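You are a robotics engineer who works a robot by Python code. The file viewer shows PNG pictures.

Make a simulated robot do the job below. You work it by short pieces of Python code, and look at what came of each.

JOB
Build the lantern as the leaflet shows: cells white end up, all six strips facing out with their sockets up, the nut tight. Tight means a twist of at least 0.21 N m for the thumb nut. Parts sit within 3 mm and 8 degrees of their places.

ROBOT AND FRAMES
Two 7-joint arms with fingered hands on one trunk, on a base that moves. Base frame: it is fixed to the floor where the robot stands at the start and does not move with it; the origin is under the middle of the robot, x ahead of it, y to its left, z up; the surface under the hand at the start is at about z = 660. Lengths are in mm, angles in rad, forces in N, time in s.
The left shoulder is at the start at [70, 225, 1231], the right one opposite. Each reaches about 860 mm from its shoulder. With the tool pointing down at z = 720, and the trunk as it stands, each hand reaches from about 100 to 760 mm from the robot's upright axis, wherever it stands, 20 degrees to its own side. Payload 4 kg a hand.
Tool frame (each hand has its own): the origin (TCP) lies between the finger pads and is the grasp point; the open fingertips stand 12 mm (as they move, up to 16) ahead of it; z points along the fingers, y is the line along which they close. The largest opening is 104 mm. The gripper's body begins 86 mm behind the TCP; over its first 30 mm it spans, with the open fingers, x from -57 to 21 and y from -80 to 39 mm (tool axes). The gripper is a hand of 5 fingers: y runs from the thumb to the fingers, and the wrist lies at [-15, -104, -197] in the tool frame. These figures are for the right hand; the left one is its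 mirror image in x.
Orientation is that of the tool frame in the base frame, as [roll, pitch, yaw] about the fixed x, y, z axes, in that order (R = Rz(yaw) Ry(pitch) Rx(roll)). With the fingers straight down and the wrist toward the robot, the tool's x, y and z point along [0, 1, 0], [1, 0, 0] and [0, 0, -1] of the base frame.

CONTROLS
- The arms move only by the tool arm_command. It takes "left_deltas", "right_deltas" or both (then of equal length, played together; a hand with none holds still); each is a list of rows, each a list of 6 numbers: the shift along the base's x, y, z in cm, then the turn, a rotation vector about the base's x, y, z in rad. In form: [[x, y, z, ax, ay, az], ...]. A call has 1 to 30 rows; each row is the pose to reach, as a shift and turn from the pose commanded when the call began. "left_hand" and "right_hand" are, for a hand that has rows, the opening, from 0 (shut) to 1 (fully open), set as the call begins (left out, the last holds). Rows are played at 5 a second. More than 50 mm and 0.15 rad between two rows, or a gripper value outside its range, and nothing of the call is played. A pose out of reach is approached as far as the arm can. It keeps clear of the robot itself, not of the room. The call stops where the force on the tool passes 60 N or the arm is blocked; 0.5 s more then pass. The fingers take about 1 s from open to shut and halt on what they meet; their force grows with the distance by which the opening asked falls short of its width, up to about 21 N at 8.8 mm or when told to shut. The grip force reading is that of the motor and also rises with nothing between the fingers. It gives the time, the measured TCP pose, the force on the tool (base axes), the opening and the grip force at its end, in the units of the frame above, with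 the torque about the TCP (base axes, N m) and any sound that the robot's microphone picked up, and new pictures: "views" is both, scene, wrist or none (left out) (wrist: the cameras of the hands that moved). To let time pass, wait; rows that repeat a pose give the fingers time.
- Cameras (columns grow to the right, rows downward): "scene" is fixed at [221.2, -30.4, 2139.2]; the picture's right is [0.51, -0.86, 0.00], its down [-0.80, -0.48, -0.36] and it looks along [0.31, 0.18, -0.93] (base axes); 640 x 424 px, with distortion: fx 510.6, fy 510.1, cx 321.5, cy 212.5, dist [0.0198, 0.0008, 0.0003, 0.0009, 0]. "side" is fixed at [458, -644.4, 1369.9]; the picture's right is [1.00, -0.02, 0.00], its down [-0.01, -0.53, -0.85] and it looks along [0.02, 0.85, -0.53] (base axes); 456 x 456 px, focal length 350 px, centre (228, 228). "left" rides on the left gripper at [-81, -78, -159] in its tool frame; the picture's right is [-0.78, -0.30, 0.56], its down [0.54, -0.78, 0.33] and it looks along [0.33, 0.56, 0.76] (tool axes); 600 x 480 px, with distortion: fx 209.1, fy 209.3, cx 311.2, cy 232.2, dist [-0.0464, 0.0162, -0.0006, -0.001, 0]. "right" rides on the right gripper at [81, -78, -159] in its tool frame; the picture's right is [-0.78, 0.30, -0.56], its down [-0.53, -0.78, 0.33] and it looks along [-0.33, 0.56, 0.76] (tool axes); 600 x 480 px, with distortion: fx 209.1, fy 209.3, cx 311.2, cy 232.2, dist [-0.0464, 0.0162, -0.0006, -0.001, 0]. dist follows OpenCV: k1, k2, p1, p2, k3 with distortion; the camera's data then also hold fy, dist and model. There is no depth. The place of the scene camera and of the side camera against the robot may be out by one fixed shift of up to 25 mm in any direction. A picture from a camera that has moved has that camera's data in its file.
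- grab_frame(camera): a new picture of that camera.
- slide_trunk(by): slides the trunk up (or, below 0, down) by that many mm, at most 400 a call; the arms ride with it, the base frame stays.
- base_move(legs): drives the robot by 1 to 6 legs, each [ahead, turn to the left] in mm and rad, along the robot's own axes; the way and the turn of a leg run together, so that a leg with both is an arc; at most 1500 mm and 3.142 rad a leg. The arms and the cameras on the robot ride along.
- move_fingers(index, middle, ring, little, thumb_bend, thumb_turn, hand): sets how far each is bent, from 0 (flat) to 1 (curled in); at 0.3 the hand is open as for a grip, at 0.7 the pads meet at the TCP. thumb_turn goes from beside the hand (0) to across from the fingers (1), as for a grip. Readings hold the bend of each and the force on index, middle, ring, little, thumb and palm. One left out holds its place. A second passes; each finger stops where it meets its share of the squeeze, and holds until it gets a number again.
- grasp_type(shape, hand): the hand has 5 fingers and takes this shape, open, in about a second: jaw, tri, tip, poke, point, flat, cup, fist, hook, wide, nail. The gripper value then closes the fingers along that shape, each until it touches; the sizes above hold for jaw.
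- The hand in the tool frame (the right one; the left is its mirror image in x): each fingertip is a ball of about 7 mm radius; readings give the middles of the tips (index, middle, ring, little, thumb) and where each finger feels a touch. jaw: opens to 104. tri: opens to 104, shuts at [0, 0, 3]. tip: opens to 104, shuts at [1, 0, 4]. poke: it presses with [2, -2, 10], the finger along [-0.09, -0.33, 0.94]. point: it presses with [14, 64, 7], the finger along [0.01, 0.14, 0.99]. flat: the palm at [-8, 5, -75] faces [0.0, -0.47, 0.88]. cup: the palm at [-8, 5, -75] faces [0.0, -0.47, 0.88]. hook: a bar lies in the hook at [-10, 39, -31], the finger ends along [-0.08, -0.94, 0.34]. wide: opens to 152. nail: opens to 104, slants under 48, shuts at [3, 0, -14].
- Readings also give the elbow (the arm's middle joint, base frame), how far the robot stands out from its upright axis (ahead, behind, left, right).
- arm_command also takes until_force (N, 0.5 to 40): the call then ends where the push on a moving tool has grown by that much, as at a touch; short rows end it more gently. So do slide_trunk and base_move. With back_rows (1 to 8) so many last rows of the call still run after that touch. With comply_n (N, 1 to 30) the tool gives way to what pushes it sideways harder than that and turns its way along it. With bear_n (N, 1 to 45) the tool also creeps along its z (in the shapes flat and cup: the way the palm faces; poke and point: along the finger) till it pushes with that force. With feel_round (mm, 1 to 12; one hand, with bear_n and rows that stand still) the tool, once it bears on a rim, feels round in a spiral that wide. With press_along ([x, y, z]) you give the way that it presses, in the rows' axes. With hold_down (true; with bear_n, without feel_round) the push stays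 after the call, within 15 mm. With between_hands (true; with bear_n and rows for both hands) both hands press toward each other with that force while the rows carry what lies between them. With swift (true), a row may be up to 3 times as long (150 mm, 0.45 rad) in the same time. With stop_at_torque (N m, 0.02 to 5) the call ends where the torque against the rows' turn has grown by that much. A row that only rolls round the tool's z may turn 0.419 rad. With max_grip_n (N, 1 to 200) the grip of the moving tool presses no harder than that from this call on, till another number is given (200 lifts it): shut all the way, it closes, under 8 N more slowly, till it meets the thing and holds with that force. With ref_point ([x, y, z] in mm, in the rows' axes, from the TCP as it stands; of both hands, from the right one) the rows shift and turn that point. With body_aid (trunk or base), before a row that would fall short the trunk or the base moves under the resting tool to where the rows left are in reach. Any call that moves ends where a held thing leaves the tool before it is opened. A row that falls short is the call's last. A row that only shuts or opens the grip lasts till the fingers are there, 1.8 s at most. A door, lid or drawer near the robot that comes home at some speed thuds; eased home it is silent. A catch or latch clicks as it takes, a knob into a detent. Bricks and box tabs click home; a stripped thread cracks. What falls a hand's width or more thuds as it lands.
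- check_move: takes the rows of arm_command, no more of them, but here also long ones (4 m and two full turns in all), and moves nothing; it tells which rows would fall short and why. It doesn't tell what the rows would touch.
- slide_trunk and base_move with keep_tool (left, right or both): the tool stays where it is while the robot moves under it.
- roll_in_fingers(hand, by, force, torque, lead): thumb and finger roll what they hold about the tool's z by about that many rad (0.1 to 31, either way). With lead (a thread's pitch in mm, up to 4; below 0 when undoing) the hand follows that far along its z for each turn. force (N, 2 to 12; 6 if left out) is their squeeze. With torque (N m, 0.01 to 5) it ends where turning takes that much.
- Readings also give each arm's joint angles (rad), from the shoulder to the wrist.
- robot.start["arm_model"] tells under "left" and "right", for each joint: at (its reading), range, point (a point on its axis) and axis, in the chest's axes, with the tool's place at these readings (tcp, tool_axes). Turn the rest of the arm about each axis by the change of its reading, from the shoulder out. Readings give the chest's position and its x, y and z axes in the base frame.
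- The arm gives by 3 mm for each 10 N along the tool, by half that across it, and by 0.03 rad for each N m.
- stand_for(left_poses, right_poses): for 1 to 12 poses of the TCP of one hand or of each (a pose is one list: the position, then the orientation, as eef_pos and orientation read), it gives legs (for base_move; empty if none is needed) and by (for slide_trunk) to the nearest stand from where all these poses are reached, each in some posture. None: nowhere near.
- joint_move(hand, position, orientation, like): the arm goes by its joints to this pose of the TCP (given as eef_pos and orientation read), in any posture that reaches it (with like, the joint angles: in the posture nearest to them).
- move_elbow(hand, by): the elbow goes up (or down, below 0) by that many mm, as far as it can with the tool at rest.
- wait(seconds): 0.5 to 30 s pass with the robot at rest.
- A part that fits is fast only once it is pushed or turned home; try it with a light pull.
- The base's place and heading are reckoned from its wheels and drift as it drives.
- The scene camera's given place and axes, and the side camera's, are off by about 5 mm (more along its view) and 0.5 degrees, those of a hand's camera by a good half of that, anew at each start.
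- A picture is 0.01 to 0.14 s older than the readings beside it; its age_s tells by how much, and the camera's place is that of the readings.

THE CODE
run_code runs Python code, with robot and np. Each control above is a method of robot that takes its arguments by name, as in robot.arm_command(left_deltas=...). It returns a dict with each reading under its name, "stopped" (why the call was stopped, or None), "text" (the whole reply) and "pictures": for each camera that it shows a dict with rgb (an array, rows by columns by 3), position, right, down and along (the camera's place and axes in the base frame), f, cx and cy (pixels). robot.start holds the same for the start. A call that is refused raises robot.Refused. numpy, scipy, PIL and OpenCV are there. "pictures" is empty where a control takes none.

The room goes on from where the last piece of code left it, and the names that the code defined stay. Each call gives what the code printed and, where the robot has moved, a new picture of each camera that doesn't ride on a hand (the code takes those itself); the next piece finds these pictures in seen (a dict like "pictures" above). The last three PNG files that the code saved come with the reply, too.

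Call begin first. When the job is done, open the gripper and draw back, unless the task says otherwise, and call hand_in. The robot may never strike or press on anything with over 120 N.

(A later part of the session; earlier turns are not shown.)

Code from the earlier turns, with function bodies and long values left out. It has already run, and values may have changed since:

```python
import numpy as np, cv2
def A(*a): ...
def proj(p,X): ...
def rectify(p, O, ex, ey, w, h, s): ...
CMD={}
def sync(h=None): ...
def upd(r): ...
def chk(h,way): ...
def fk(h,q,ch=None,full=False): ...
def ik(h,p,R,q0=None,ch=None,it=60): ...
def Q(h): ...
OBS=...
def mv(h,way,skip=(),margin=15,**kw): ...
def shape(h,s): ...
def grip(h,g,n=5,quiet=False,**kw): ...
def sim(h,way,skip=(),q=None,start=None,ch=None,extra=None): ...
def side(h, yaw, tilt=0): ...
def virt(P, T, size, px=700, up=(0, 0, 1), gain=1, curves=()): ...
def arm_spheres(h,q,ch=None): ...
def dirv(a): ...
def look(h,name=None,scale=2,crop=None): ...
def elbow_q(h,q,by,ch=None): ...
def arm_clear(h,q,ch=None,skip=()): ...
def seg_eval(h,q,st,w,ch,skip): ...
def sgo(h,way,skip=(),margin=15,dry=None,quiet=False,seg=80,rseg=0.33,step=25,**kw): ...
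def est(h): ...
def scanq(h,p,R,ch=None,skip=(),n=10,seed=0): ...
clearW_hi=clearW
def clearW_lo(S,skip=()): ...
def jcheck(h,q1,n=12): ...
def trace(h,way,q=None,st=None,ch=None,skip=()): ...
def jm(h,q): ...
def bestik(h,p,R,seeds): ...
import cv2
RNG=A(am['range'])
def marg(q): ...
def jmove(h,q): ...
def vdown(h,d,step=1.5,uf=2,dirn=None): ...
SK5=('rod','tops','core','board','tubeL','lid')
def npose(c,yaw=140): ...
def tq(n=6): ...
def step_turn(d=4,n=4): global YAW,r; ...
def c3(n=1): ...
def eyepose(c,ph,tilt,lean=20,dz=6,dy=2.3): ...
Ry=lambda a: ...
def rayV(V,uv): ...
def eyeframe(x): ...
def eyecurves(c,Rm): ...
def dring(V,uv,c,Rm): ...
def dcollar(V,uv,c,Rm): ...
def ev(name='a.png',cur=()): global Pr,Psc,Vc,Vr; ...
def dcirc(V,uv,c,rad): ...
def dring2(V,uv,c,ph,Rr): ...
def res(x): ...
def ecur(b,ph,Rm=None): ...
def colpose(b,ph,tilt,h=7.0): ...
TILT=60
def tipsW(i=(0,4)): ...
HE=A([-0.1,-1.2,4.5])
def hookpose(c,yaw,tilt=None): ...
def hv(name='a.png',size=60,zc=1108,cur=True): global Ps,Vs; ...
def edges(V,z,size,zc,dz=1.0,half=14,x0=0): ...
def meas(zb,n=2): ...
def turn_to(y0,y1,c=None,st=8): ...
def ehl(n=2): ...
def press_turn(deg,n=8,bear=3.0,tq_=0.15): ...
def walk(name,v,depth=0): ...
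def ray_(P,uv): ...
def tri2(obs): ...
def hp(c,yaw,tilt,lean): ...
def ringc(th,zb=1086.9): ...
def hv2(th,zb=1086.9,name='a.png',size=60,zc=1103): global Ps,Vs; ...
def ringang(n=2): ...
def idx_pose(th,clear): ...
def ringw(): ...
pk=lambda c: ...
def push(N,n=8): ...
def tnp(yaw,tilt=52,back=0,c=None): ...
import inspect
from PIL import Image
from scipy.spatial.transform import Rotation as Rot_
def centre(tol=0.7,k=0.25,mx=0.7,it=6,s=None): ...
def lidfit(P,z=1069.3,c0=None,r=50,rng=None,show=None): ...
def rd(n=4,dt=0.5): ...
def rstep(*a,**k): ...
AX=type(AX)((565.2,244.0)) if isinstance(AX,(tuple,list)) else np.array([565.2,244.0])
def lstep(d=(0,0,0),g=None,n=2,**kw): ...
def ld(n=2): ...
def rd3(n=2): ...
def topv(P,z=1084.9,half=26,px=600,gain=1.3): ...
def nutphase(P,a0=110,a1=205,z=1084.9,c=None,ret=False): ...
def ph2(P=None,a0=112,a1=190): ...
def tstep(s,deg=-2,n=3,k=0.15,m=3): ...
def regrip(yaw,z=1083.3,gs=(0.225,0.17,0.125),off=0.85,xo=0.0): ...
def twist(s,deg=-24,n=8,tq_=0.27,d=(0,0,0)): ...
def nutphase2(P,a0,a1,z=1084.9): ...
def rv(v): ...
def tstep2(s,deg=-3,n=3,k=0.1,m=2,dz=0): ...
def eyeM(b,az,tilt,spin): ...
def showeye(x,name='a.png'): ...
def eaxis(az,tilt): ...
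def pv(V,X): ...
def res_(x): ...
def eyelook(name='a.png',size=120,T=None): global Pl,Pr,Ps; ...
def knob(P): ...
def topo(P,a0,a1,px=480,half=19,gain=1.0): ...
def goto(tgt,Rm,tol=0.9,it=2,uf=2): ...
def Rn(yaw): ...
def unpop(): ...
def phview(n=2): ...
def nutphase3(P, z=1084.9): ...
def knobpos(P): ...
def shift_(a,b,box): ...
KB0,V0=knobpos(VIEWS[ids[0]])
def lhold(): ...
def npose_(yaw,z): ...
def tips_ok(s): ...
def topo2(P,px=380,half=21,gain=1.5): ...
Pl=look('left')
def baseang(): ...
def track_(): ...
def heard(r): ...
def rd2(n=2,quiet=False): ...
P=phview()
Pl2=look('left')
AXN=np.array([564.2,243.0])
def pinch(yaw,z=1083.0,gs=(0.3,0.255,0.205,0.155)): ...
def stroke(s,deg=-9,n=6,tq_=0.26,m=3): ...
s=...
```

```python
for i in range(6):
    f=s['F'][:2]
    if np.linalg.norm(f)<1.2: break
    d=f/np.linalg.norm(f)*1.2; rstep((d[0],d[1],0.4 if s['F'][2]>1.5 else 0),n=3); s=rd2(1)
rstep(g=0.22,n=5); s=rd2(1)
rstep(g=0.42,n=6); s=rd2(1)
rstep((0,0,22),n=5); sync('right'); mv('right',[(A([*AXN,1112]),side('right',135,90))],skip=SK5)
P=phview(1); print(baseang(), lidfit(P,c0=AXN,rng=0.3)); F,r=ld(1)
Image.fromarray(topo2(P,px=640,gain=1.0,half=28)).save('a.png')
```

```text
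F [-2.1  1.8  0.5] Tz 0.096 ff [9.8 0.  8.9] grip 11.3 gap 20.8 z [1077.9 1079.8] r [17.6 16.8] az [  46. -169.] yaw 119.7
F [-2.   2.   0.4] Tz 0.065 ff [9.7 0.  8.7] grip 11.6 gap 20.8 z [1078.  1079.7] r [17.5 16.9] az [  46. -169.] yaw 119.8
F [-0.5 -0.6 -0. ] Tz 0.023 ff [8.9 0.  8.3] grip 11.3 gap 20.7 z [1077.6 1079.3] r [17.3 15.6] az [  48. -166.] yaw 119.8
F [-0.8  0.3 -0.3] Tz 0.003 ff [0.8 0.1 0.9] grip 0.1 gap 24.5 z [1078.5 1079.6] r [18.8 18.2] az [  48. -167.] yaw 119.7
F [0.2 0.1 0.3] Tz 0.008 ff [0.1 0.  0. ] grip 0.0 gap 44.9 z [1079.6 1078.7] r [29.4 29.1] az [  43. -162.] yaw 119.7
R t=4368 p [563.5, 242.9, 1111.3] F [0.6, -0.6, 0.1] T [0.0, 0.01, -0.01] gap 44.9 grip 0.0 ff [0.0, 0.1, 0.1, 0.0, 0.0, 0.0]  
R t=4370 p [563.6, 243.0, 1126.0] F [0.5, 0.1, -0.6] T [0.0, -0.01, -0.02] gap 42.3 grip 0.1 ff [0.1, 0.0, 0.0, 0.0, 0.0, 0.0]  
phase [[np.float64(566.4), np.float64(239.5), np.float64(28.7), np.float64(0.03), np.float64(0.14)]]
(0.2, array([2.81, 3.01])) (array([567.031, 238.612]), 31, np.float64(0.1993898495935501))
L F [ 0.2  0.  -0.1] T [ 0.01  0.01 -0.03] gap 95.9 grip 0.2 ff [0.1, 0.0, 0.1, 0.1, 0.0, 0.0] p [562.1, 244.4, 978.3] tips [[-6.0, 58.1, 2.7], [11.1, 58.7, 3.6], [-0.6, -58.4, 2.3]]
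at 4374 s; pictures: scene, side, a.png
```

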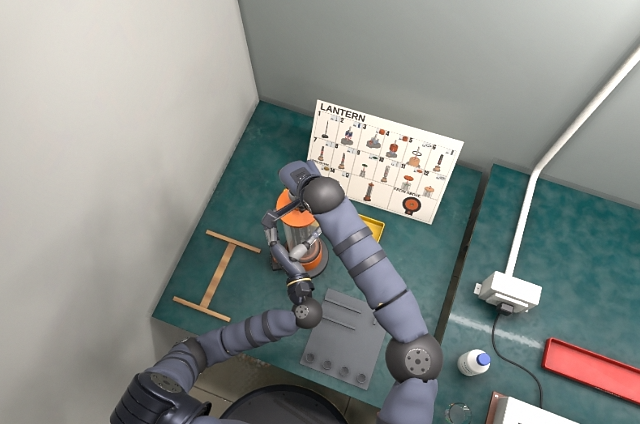

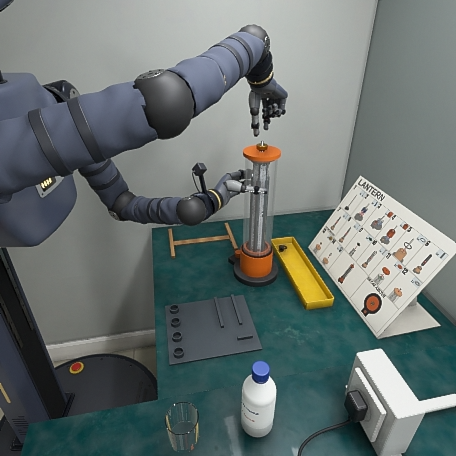

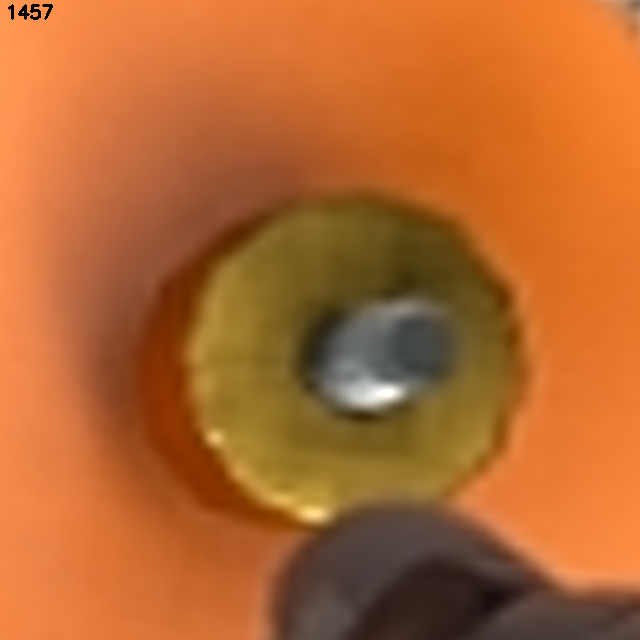

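```python
AXN=np.array([566.8,239.0]); lstep((2.0,-4.0,0),n=3); sync('left')
P=phview(1); c_=nutphase3(P); AXN=np.array([c_[0]+0.4,c_[1]-0.1]); print(AXN)
ph=c_[2]; yaw=90+((ph-50)%30+50)+1; print('yaw',yaw)
s=goto([*AXN,1100],Rn(yaw),it=1)
s=pinch(yaw,gs=(0.3,0.255,0.2,0.135)); track_()
if tips_ok(s):
    s,r=stroke(s,-8,n=5,tq_=0.3); track_()
```

```text
R t=4379 p [565.1, 238.6, 1126.5] F [0.8, -0.8, -0.2] T [0.0, 0.0, -0.03] gap 42.3 grip 0.1 ff [0.0, 0.0, 0.0, 0.1, 0.1, 0.1]  
phase [[np.float64(566.0), np.float64(239.3), np.float64(25.1), np.float64(0.12), np.float64(0.09)]]
[566.4 239.2]
yaw 146.1
F [-0.2 -0.2  0.1] Tz 0.000 ff [0.  0.  0.1] grip 0.0 gap 42.3 z [1121.7 1123.2] r [27.5 29.9] az [  62. -122.] yaw 149.9
F [-0.1  0.1  0.3] Tz 0.010 ff [0.  0.1 0.1] grip 0.0 gap 42.3 z [1096.2 1096.3] r [29.8 27.6] az [  55. -123.] yaw 146.3
F [-0.2 -0.6  0.1] Tz -0.010 ff [0. 0. 0.] grip 0.0 gap 42.3 z [1096.2 1096.3] r [29.8 27.7] az [  55. -123.] yaw 146.3
F [ 0.1 -0.1 -0.2] Tz -0.010 ff [0. 0. 0.] grip 0.0 gap 42.3 z [1081.3 1081. ] r [30.1 27.3] az [  55. -122.] yaw 146.4
F [ 0.1 -0.   0.1] Tz 0.010 ff [0. 0. 0.] grip 0.0 gap 42.3 z [1078.8 1078.5] r [27.5 29.9] az [  58. -126.] yaw 145.9
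F [-0.3  0.4  0.7] Tz -0.051 ff [0.3 0.  0. ] grip 0.0 gap 29.6 z [1078.6 1079. ] r [21.9 24.2] az [  58. -126.] yaw 145.9
F [0.5 1.5 0.7] Tz -0.010 ff [2.  0.  0.2] grip 2.4 gap 27.9 z [1078.9 1078.1] r [18.8 21.5] az [  54. -122.] yaw 145.9
F [0.7 1.  0.4] Tz 0.020 ff [2.7 0.1 1.4] grip 1.5 gap 26.7 z [1078.7 1077.8] r [19.3 20.4] az [  54. -125.] yaw 145.9
F [0.9 1.6 0.4] Tz 0.049 ff [9.5 0.1 7.9] grip 10.4 gap 25.2 z [1078.3 1078.8] r [18.7 18.4] az [  58. -126.] yaw 146.0
F [ 0.8  1.7 -0.1] Tz -0.011 ff [9.7 0.  7.8] grip 10.2 gap 25.2 z [1078.3 1078.8] r [18.7 18.4] az [  58. -126.] yaw 146.0
F [-0.4  0.3  0.6] Tz 0.140 ff [18.8  0.1 18.4] grip 17.9 gap 21.2 z [1078.  1077.7] r [19.  17.8] az [  60. -127.] yaw 146.2
         nut [27.8, 0.25, 0.32] near side [28.2, 0.31, 0.15] base CW (0.4, array([2.62, 3.03]))
  end: Tz 0.22 
F [-0.7  2.4 -0.1] Tz 0.258 ff [20.1  0.  18.8] grip 19.4 gap 22.2 z [1077.9 1079.3] r [18.9 18.5] az [  52. -137.] yaw 138.4
         nut [19.8, 0.28, 0.2] near side [19.1, 0.3, 0.17] base CW (0.5, array([2.51, 3.02]))
at 4416 s; pictures: scene, side
```

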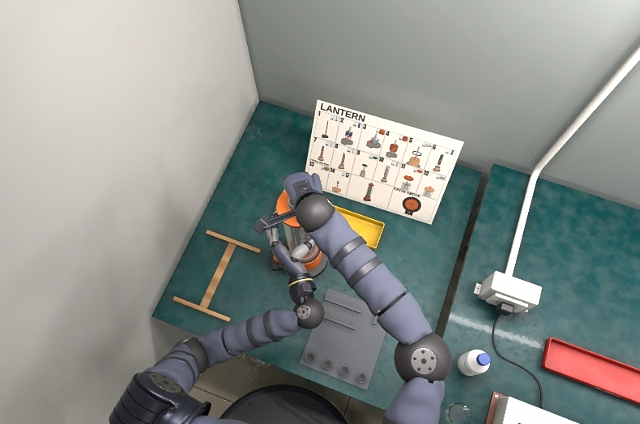

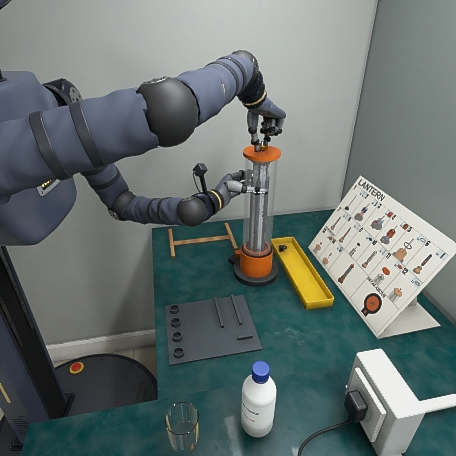

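```python
d=np.clip(s['F'][:2]*0.25,-0.6,0.6); rstep((d[0],d[1],0)); s=rd2(4)
if tips_ok(s):
    s,r=stroke(s,-6,n=4,tq_=0.15,m=4); track_()
```

```text
F [1.2 1.3 0. ] Tz 0.207 ff [18.9  0.  17.1] grip 17.7 gap 21.5 z [1078.1 1077.7] r [18.7 18.3] az [  52. -138.] yaw 138.2
  end: Tz 0.27 
F [-0.7 -1.5 -2.9] Tz 0.201 ff [16.2  0.  17.9] grip 18.4 gap 21.5 z [1079.8 1079.6] r [20.  17.8] az [  48. -144.] yaw 132.2
         nut [14.1, 0.16, 0.36] near side [13.4, 0.19, 0.22] base CW (0.5, array([2.49, 3.05]))
at 4431 s; pictures: scene, side
```

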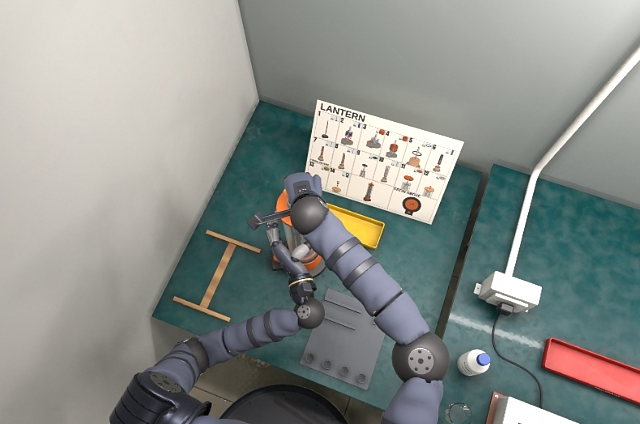

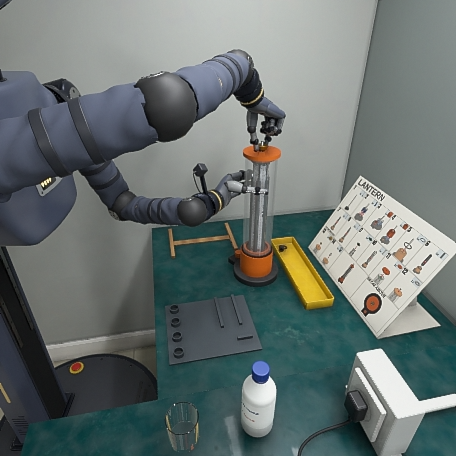

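```python
def letgo2(s):
    rstep(yaw=2.0,ref=np.array([*AXN,1080.])-s['p'],n=3); s=rd2(1)
    for i in range(3):
        f=s['F']
        if np.linalg.norm(f[:2])<1.2: break
        d=np.clip(f[:2]*0.3,-0.8,0.8); rstep((d[0],d[1],0)); s=rd2(1)
    rstep(g=0.22,n=5); rstep(g=0.4,n=5); return rd2(1)
s=letgo2(s)
rstep((0,0,20),n=5); P=phview(1); c_=nutphase3(P); AXN=np.array([c_[0]+0.4,c_[1]-0.1]); print(AXN, baseang())
ph=c_[2]; yaw=90+((ph-45)%30+45)+1; print('yaw',yaw)
s=goto([*AXN,1100],Rn(yaw),it=1)
s=pinch(yaw,z=1083.4,gs=(0.3,0.255,0.2,0.13)); track_()
if tips_ok(s):
    s,r=stroke(s,-8,n=5,tq_=0.33,m=4); track_()
```

```text
F [ 1.  -2.  -3.4] Tz 0.097 ff [15.1  0.  15.5] grip 17.2 gap 21.4 z [1079.1 1079.5] r [19.8 17.2] az [  46. -144.] yaw 133.9
F [ 1.3 -0.1 -2.8] Tz 0.129 ff [15.6  0.  15.1] grip 16.4 gap 20.3 z [1079.2 1079.6] r [19.7 17.2] az [  46. -144.] yaw 133.9
F [-0.3  0.9 -1.5] Tz 0.149 ff [16.9  0.  16. ] grip 18.1 gap 21.1 z [1078.  1078.5] r [18.7 18.9] az [  51. -145.] yaw 134.0
F [0.  0.1 0. ] Tz -0.000 ff [0. 0. 0.] grip 0.1 gap 42.2 z [1079.4 1079.1] r [29.  28.3] az [  47. -139.] yaw 133.7
R t=4448 p [566.7, 239.6, 1124.8] F [-0.2, 0.1, 0.0] T [0.03, 0.03, 0.0] gap 42.2 grip 0.1 ff [0.1, 0.0, 0.1, 0.0, 0.0, 0.0]  
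phase [[np.float64(565.9), np.float64(238.5), np.float64(11.9), np.float64(0.15), np.float64(0.07)]]
[566.3 238.4] (0.4, array([2.67, 3.05]))
yaw 162.9
F [-0.2 -0.2  0.1] Tz 0.040 ff [0. 0. 0.] grip 0.0 gap 42.2 z [1120.7 1121.4] r [29.5 27.7] az [  59. -120.] yaw 149.8
F [0.3 0.1 0. ] Tz -0.030 ff [0.1 0.  0. ] grip 0.0 gap 42.2 z [1098.5 1098.4] r [28.4 28.9] az [  70. -104.] yaw 163.1
F [ 0.3  0.3 -0.2] Tz -0.030 ff [0.  0.  0.1] grip 0.1 gap 42.2 z [1098.6 1098.5] r [28.4 28.9] az [  70. -104.] yaw 163.1
F [0.2 0.3 0.1] Tz -0.020 ff [0.  0.1 0.1] grip 0.0 gap 42.2 z [1079.8 1079.5] r [29.2 28. ] az [  75. -109.] yaw 163.3
F [0.2 0.2 0.5] Tz -0.040 ff [0.1 0.  0. ] grip 0.0 gap 42.2 z [1080.6 1080.3] r [28.4 28.8] az [  71. -106.] yaw 162.7
F [0.2 0.6 0.4] Tz 0.010 ff [0.7 0.  0.1] grip 0.0 gap 30.6 z [1080.5 1080.2] r [23.  23.2] az [  70. -106.] yaw 162.7
F [-0.1  1.4  0.2] Tz -0.010 ff [3.7 0.  2.1] grip 4.8 gap 30.1 z [1079.1 1079.8] r [21.5 19.9] az [  75. -108.] yaw 162.6
F [-0.4  1.   0.1] Tz -0.050 ff [2.5 0.  2. ] grip 4.1 gap 29.1 z [1079.7 1079.7] r [21.8 19.4] az [  75. -109.] yaw 162.6
F [-1.2  1.  -0.2] Tz 0.000 ff [5.7 0.  5.4] grip 6.9 gap 26.9 z [1080.1 1080.6] r [21.  19.4] az [  77. -110.] yaw 162.7
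F [ 0.5  1.  -0. ] Tz -0.021 ff [5.5 0.  4.8] grip 7.0 gap 26.9 z [1079.8 1079.5] r [21.  17.8] az [  78. -110.] yaw 162.5
F [ 1.3  1.  -0.2] Tz -0.011 ff [7.3 0.  6.5] grip 9.2 gap 26.5 z [1079.8 1079.9] r [20.9 18.6] az [  78. -111.] yaw 162.5
F [0.  0.2 0.6] Tz -0.010 ff [7.5 0.1 7.2] grip 9.6 gap 26.3 z [1081.  1081.1] r [22.2 17.2] az [  77. -109.] yaw 162.7
         nut [16.1, 0.21, 0.23] near side [23.3, 0.12, 0.58] base CW (0.6, array([2.4, 3.1]))
  end: Tz -0.03 
F [-2.7  4.5  0.1] Tz 0.115 ff [19.5  0.  13.9] grip 19.8 gap 21.9 z [1080.4 1079.6] r [19.6 13.1] az [  81. -141.] yaw 155.0
         nut [10.3, 0.05, 0.39] near side [10.8, 0.28, 0.66] base CW (4.0, array([9.18, 2.27]))
at 4490 s; pictures: scene, side
```

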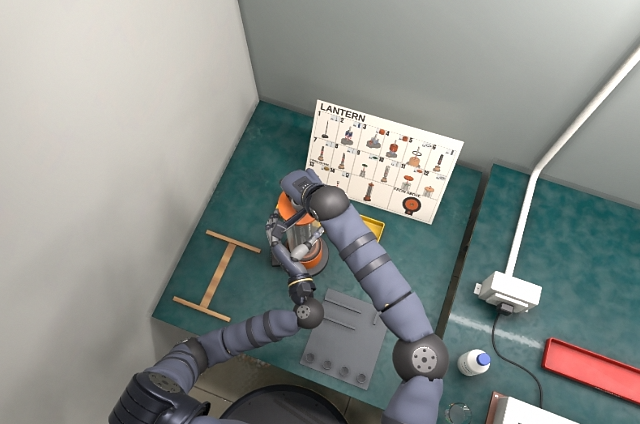

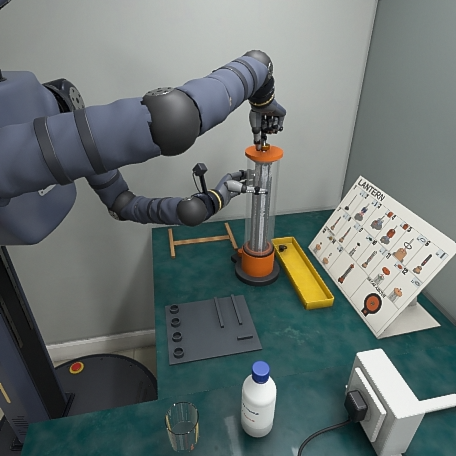

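```python
def relieve(s):
    for i in range(8):
        f=s['F'][:2]
        if np.linalg.norm(f)<1.2: break
        d=f/np.linalg.norm(f)*min(1.2,0.4*np.linalg.norm(f)); rstep((d[0],d[1],0.4 if s['F'][2]>1.5 else 0),n=3); s=rd2(1)
    rstep(g=0.2,n=5); s=rd2(1)
    rstep(g=0.5,n=6); return rd2(1)
s=relieve(s)
rstep((0,0,22),n=5)
P=phview(1); c_=lidfit(P,c0=AXN+[8,0],rng=0.3); print(c_); AXN=c_[0].copy()
P=phview(2); print(baseang()); F,r=ld(1)
Image.fromarray(topo2(P,px=640,gain=1.0,half=28)).save('a.png'); look('right','b.png',2)
```

```text
F [-3.8  1.6 -0.2] Tz 0.012 ff [0.1 0.1 0. ] grip 0.1 gap 17.1 z [1084.2 1084.2] r [7.7 6.1] az [ 134. -127.] yaw 154.8
STOP stopped in row 1 (right hand): the held thing left the tool; the commanded pose is now the measured one
F [-5.  -2.2  2.2] Tz 0.080 ff [5.  0.1 0.1] grip 0.0 gap 14.0 z [1081.2 1080.8] r [16.8 15.2] az [  90. -141.] yaw 154.8
F [-4.8 -1.2  0.8] Tz 0.091 ff [4.9 0.1 0. ] grip 0.1 gap 14.7 z [1082.4 1081.6] r [12.8 17.6] az [  97. -134.] yaw 155.0
F [-5.  -1.   0.8] Tz 0.095 ff [5.  0.  0.1] grip 0.0 gap 12.8 z [1081.6 1081.4] r [14.5 17.7] az [  93. -138.] yaw 155.0
F [-4.7 -1.   0.3] Tz 0.117 ff [4.7 0.1 0.1] grip 0.0 gap 13.3 z [1081.9 1082.1] r [14.8 17.7] az [  99. -140.] yaw 154.9
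F [-5.1 -0.9  0.9] Tz 0.093 ff [5.1 0.1 0. ] grip 0.1 gap 11.8 z [1083.5 1083.2] r [13.7 19.6] az [  99. -141.] yaw 154.9
F [-5.1 -0.8 -0. ] Tz 0.070 ff [4.8 0.  0.1] grip 0.1 gap 14.7 z [1080.1 1080.6] r [13.9 21.4] az [ 119. -143.] yaw 154.9
F [-4.9 -1.  -0.2] Tz 0.085 ff [4.9 0.1 0. ] grip 0.1 gap 12.8 z [1080.2 1080. ] r [13.9 22.6] az [ 119. -145.] yaw 154.9
F [-4.7 -1.8  0.5] Tz 0.094 ff [4.8 0.  0.1] grip 0.1 gap 17.0 z [1080.  1081.5] r [16.9 26.9] az [ 113. -144.] yaw 155.0
F [-0.2  0.1  0.1] Tz -0.011 ff [0.  0.1 0.1] grip 0.0 gap 53.2 z [1080.4 1080.2] r [30.4 40.7] az [  85. -130.] yaw 154.9
R t=4518 p [564.3, 238.5, 1123.3] F [1.4, 0.0, 0.6] T [0.01, 0.05, 0.01] gap 53.2 grip 0.0 ff [0.1, 0.0, 0.1, 0.0, 0.0, 0.0]  
phase [[np.float64(565.7), np.float64(239.4), np.float64(28.8), np.float64(0.28), np.float64(0.66)]]
(array([570.311, 245.124]), 32, np.float64(0.414063473822081))
R t=4522 p [573.8, 244.2, 1128.4] F [0.5, 0.1, -0.2] T [-0.01, -0.01, -0.02] gap 53.2 grip 0.1 ff [0.1, 0.1, 0.0, 0.0, 0.0, 0.0]  
phase [[np.float64(571.6), np.float64(246.2), np.float64(4.1), np.float64(0.12), np.float64(0.1)], [np.float64(571.6), np.float64(246.2), np.float64(4.6), np.float64(0.13), np.float64(0.1)]]
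(-3.9, array([ 7.35, -1.25]))
L F [ 0.1  0.2 -0.2] T [0.   0.02 0.02] gap 95.9 grip 0.0 ff [0.0, 0.0, 0.0, 0.1, 0.0, 0.0] p [564.1, 240.3, 979.0] tips [[-6.0, 58.1, 2.7], [11.1, 58.7, 3.6], [-0.6, -58.4, 2.3]]
at 4530 s; pictures: scene, side, a.png, b.png
```

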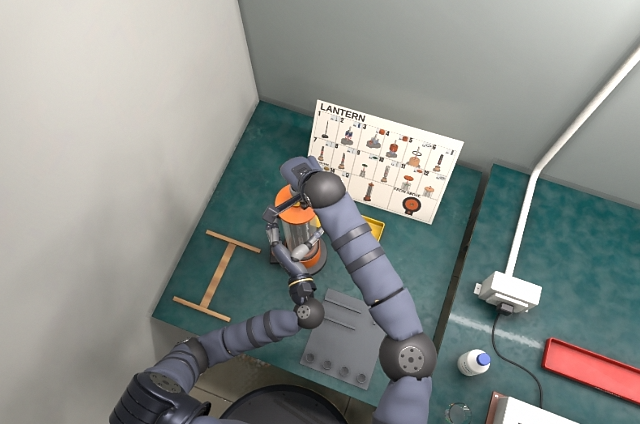

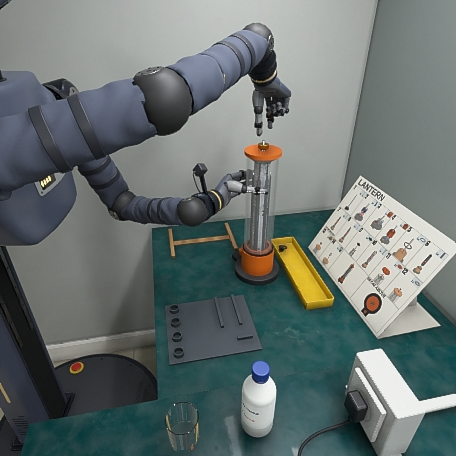

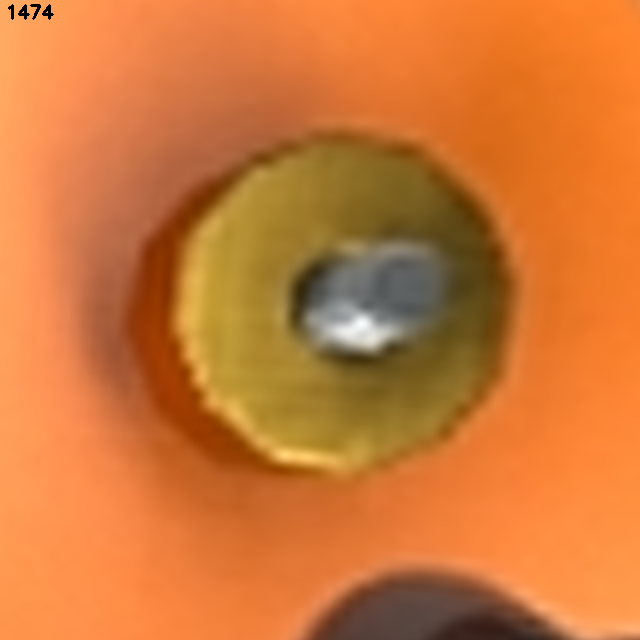

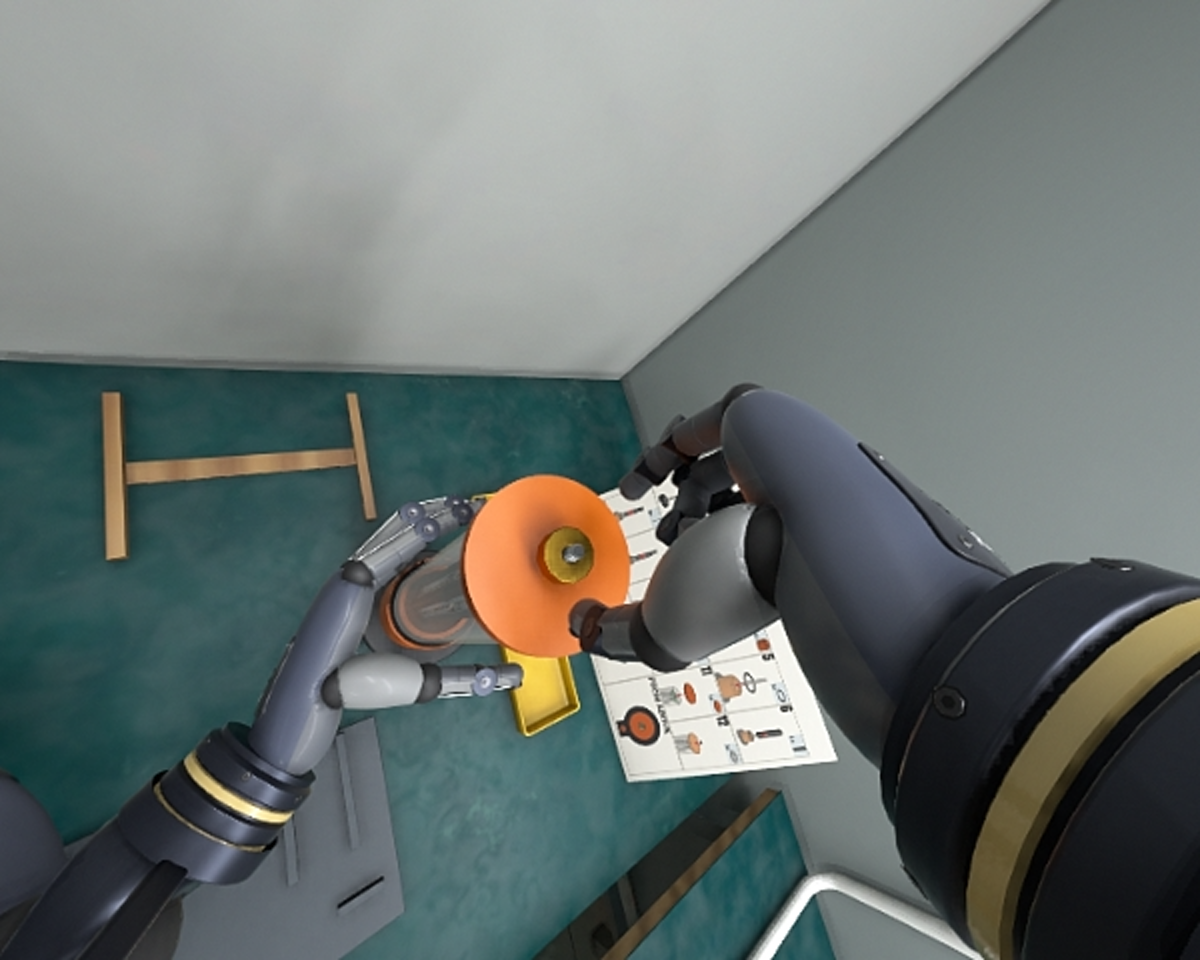

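```python
def shift2(a,b,box,init):
    x0,y0,x1,y1=box; W=np.eye(2,3,dtype=np.float32); W[0,2]=x0+init[0]*480/110; W[1,2]=y0+init[1]*480/110
    cc,W=cv2.findTransformECC(a[y0:y1,x0:x1],b,W,cv2.MOTION_TRANSLATION,(3,200,1e-6),None,9)
    return ((W[:,2]-[x0,y0])*110/480).round(2),round(cc,3)
def baseang():
    b_,_=knobpos(look('side')); h,c1=shift2(KB0,b_,(215,170,420,430),(5,0))
    best=max((shift2(KB0,b_,(20,215,120,370),h+k*np.array([0.948,-0.872])) for k in (-4,0,4,8)),key=lambda x:x[1])
    return round(float((best[0]-h)@np.array([0.948,-0.872])/1.66),1), h, best[1]
print(baseang())
b_,Vn=knobpos(look('side'))
Image.fromarray(np.hstack([(KB0*1.5).clip(0,255).astype(np.uint8),(b_*1.5).clip(0,255).astype(np.uint8)])).save('a.png')
print(AXN)
```

```text
(7.3, array([ 8.21, -0.86]), 0.89)
[570.311 245.124]
at 4532 s; pictures: a.png
```

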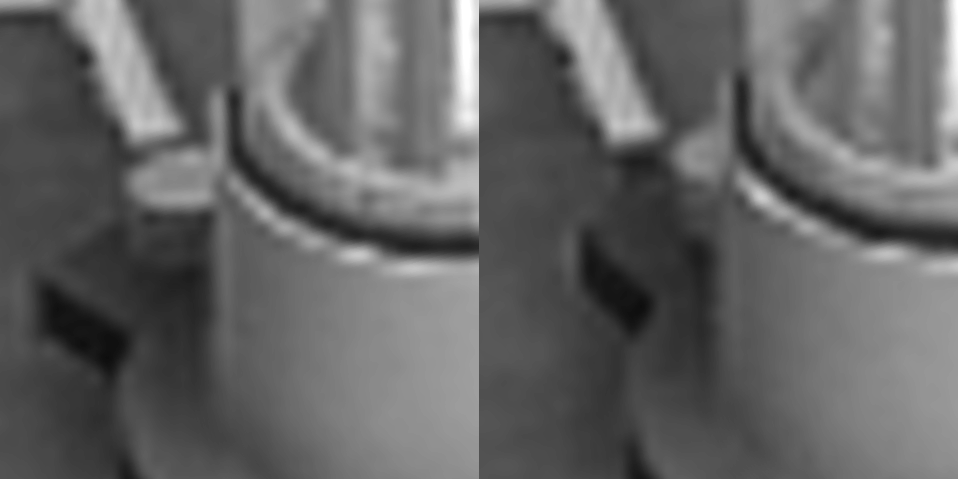

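```python
import linecache
NUTREF=dict(ph=4.3,base=7.3,t=4532)
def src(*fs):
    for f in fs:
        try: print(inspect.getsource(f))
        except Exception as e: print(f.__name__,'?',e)
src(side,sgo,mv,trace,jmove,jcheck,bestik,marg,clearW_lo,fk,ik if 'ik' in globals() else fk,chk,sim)
```

```text
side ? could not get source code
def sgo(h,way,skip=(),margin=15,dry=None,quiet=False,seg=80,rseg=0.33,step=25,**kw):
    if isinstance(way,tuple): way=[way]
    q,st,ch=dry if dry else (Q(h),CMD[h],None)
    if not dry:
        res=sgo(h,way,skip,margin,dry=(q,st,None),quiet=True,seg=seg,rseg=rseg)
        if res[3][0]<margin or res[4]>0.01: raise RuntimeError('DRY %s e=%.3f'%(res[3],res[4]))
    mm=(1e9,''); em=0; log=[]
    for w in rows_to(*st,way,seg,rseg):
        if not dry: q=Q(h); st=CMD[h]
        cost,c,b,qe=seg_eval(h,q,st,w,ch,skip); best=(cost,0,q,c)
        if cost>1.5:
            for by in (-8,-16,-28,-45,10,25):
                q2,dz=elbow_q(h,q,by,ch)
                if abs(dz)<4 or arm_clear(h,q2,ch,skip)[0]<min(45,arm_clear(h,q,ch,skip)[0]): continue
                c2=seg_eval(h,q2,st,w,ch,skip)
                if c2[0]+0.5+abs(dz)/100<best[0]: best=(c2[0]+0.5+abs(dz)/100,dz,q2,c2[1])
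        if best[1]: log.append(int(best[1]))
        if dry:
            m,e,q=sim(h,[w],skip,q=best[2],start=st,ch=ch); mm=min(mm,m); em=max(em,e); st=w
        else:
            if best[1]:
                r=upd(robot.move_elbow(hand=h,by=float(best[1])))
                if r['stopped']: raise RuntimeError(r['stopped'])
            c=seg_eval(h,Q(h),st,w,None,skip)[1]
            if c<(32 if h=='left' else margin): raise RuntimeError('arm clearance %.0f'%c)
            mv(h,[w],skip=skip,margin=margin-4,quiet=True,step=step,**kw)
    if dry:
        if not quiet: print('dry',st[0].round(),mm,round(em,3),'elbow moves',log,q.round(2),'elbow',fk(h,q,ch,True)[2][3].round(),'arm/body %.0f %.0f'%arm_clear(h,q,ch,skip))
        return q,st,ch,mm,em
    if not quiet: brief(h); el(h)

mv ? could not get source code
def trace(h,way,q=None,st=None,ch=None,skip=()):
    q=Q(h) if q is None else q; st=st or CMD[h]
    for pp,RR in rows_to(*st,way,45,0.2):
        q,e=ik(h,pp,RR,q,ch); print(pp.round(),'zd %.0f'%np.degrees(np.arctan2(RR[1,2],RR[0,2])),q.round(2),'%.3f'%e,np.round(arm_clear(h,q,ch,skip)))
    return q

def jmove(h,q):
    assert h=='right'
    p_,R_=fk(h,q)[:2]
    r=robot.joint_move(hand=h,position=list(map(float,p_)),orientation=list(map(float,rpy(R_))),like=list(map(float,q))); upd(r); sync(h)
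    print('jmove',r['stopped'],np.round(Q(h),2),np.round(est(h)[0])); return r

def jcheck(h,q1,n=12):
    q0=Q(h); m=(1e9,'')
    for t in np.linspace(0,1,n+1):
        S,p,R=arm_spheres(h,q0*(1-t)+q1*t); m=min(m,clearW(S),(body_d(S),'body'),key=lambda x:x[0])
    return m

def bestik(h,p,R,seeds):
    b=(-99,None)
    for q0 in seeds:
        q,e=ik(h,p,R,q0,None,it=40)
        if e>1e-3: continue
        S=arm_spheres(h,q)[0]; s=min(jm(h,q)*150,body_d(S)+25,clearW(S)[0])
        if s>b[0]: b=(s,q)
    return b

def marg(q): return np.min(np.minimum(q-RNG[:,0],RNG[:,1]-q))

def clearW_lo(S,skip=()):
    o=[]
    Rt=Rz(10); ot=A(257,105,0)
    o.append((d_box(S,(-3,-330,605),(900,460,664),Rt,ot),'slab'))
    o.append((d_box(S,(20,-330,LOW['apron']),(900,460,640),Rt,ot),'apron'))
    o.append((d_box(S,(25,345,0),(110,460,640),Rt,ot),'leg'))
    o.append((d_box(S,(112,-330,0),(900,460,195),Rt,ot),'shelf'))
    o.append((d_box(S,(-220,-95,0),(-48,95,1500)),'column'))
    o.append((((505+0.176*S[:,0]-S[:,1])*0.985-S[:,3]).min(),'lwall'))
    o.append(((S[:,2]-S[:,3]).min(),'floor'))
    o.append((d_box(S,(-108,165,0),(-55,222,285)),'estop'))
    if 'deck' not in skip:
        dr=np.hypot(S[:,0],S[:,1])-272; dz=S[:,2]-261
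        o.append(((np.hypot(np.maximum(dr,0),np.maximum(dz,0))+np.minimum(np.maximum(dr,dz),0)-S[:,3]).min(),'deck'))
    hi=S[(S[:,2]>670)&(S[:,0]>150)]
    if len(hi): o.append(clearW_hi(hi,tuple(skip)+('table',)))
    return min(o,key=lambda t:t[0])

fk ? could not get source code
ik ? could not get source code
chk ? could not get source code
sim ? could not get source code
at 4532 s; pictures: none, as the robot has not moved
```

```python
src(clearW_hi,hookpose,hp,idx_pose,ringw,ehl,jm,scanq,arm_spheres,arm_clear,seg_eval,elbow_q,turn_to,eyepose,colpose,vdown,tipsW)
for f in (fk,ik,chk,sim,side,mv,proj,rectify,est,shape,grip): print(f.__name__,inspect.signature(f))
print(RNG.T.round(2))
for h in ('left','right'):
    print(h,[ (np.round(j['range'],2).tolist()) for j in robot.start['arm_model'][h]['joints']] if 'joints' in robot.start['arm_model'][h] else robot.start['arm_model'][h].keys())
print(side('left',10,0).round(2), side('left',0,90).round(2), side('right',140,60).round(2)); print(HE,TILT)
```

```text
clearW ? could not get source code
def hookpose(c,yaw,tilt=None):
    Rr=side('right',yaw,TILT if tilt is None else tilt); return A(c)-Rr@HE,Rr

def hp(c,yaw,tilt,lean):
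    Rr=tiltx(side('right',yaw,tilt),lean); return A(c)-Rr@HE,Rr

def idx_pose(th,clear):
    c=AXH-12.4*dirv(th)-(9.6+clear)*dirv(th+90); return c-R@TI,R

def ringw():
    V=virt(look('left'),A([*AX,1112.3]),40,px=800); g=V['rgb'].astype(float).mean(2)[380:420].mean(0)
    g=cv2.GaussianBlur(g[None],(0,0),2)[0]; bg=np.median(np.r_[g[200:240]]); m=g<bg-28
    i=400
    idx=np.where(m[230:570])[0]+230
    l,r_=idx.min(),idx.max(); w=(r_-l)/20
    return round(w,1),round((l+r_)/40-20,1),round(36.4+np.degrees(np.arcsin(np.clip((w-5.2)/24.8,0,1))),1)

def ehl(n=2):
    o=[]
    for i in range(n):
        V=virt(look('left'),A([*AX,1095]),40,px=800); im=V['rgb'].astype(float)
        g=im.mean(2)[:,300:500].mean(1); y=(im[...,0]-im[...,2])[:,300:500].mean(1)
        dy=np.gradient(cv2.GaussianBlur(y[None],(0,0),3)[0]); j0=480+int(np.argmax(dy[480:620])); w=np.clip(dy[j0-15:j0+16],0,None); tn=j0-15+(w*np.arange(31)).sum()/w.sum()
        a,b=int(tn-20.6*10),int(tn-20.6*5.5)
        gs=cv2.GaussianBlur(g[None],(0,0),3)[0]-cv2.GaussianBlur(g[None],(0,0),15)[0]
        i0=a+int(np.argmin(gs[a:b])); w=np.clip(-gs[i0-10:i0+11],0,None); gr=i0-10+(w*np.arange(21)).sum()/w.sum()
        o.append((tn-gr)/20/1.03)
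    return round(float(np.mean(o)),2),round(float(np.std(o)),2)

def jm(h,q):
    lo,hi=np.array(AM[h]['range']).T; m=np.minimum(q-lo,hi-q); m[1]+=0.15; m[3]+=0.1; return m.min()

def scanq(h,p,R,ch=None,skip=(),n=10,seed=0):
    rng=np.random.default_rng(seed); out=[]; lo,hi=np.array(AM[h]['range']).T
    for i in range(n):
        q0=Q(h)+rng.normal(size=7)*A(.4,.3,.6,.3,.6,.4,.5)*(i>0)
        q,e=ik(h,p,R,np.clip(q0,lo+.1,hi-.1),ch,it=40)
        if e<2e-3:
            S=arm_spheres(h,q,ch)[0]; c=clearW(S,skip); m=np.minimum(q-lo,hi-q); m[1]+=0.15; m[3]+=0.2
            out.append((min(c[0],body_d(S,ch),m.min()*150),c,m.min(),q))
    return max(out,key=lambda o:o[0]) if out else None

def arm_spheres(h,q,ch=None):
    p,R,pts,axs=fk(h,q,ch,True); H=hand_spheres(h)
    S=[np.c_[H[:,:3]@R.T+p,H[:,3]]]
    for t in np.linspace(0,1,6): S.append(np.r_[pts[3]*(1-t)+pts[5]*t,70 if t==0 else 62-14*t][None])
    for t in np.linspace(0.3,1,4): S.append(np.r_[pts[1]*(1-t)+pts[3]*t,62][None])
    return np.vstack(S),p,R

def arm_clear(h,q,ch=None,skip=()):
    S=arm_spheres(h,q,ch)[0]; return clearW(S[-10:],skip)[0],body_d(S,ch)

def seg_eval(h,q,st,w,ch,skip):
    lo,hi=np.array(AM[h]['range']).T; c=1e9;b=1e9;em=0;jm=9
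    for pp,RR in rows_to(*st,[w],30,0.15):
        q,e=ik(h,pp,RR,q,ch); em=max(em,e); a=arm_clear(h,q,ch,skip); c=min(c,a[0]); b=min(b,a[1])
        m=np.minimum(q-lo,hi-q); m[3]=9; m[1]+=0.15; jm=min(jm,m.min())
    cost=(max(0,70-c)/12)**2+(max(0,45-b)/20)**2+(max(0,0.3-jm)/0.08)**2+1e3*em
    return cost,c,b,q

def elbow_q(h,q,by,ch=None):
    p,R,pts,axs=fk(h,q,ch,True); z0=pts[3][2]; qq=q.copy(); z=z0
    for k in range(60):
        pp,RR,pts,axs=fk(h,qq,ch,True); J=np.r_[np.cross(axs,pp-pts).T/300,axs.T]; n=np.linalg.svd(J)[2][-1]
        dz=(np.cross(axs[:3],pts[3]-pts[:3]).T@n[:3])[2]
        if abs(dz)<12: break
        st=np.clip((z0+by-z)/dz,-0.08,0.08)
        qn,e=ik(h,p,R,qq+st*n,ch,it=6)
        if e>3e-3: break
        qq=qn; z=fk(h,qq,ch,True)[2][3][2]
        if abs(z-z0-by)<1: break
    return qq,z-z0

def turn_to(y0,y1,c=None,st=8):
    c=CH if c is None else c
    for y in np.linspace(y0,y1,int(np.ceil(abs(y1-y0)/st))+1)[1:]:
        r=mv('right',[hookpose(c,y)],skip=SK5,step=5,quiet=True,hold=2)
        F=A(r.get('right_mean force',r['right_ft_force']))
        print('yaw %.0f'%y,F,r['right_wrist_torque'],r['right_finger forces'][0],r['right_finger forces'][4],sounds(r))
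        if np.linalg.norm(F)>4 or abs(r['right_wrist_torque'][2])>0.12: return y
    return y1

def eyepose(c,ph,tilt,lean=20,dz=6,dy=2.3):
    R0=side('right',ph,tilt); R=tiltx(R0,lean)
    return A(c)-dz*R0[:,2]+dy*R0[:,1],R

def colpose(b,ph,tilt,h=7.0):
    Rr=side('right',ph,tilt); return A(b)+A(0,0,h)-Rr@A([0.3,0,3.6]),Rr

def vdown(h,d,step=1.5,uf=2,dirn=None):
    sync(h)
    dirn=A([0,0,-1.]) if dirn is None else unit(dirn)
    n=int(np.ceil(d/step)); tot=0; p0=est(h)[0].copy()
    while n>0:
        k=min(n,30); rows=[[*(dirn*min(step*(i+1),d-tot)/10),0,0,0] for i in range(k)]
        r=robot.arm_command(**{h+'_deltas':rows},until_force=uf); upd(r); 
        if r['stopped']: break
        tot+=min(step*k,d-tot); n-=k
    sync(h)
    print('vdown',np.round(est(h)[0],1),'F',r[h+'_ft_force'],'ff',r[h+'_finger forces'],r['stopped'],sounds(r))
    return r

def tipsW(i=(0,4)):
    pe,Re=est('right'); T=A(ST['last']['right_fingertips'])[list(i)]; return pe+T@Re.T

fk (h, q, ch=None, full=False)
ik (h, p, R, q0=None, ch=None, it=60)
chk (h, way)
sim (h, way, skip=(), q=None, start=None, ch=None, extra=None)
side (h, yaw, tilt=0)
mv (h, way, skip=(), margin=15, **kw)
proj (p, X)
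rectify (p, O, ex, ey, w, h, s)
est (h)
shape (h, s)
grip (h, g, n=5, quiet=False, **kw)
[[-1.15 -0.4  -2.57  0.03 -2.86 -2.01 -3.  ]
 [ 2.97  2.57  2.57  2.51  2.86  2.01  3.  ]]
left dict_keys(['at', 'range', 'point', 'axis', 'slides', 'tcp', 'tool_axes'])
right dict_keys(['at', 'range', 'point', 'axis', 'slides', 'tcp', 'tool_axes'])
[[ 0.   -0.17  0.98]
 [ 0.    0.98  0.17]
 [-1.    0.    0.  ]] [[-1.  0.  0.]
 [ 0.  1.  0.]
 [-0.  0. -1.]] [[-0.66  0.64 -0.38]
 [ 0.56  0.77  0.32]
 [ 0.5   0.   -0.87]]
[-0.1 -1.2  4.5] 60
at 4532 s; pictures: none, as the robot has not moved
```

```python
AXN=np.array([571.6,245.8]); dAX=AXN-AX
for k in ('rod','base','housing','lip','core','tops','board','tubeL','lid'):
    v=OBS[k]; OBS[k]=(AXN.copy(),v[1],v[2])
OBS['knob']=(AXN+84*dirv(124.5)[:2],14,700)
AX=AXN.copy(); AXH=np.array([AX[0]-0.5,AX[1]-0.1,1112.3])
sync('right')
way=[(A([600,190,1160]),side('right',145,90)),(A([700,90,1100]),side('right',140,90)),(A([715,95,980]),side('right',140,85))]
out=sgo('right',way,skip=('rod',),dry=(Q('right'),CMD['right'],None))
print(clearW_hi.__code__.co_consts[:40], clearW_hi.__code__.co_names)
```

```text
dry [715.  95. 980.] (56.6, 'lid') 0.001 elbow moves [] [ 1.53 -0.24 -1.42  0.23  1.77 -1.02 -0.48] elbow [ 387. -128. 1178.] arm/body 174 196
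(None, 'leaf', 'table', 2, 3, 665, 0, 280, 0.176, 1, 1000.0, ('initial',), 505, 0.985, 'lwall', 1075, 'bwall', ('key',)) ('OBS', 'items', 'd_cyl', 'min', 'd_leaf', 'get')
at 4532 s; pictures: none, as the robot has not moved
```

```python
way=[(A([600,190,1160]),side('right',145,90)),(A([690,95,1100]),side('right',140,90)),(A([695,95,1010]),side('right',140,85))]
sgo('right',way,skip=('rod',))
Pr=look('right'); Ps=look('side')
def plan(P,c,z,half,px=640,gain=1.0,grid=20):
    u=np.linspace(-half,half,px); X,Y=np.meshgrid(u,-u)
    W=np.c_[c[0]+X.ravel(),c[1]+Y.ravel(),np.full(X.size,z)]
    uv=proj(P,W)[:,:2].reshape(px,px,2).astype(np.float32)
    im=(cv2.remap(P['rgb'],uv[...,0],uv[...,1],cv2.INTER_CUBIC).astype(float)*gain).clip(0,255).astype(np.uint8)
    k=px/2/half
    if grid:
        for gx in np.arange(np.ceil((c[0]-half)/grid)*grid,c[0]+half,grid):
            x=int(px/2+(gx-c[0])*k); cv2.line(im,(x,px-8),(x,px),(255,255,255),1); cv2.putText(im,'%d'%gx,(x-12,px-12),0,0.38,(255,255,255),1)
            for gy in np.arange(np.ceil((c[1]-half)/grid)*grid,c[1]+half,grid): cv2.circle(im,(x,int(px/2-(gy-c[1])*k)),1,(255,0,0),-1)
        for gy in np.arange(np.ceil((c[1]-half)/grid)*grid,c[1]+half,grid):
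            y=int(px/2-(gy-c[1])*k); cv2.putText(im,'%d'%gy,(2,y+4),0,0.38,(255,255,255),1)
    return im
Image.fromarray(np.hstack([plan(Pr,(680,340),668,90),plan(Ps,(680,340),668,90),plan(Pr,(680,340),690,90)])).save('a.png')
look('right','b.png',2)
```

```text
R t=4544 p [693.0, 93.9, 1007.1] F [-0.2, 0.0, -0.2] T [0.04, 0.01, 0.04] gap 53.2 grip 0.1 ff [0.1, 0.1, 0.0, 0.0, 0.1, 0.1]  
  q [ 1.574 -0.068 -1.491  0.599  1.744 -1.012 -0.246] elbow [394.5, -181.8, 1187.7] out [763.0, 270.0, 371.0, 308.0] chest z 1189.2 clear (np.float64(128.59728981330764), 'lid')
at 4547 s; pictures: scene, side, a.png, b.png
```

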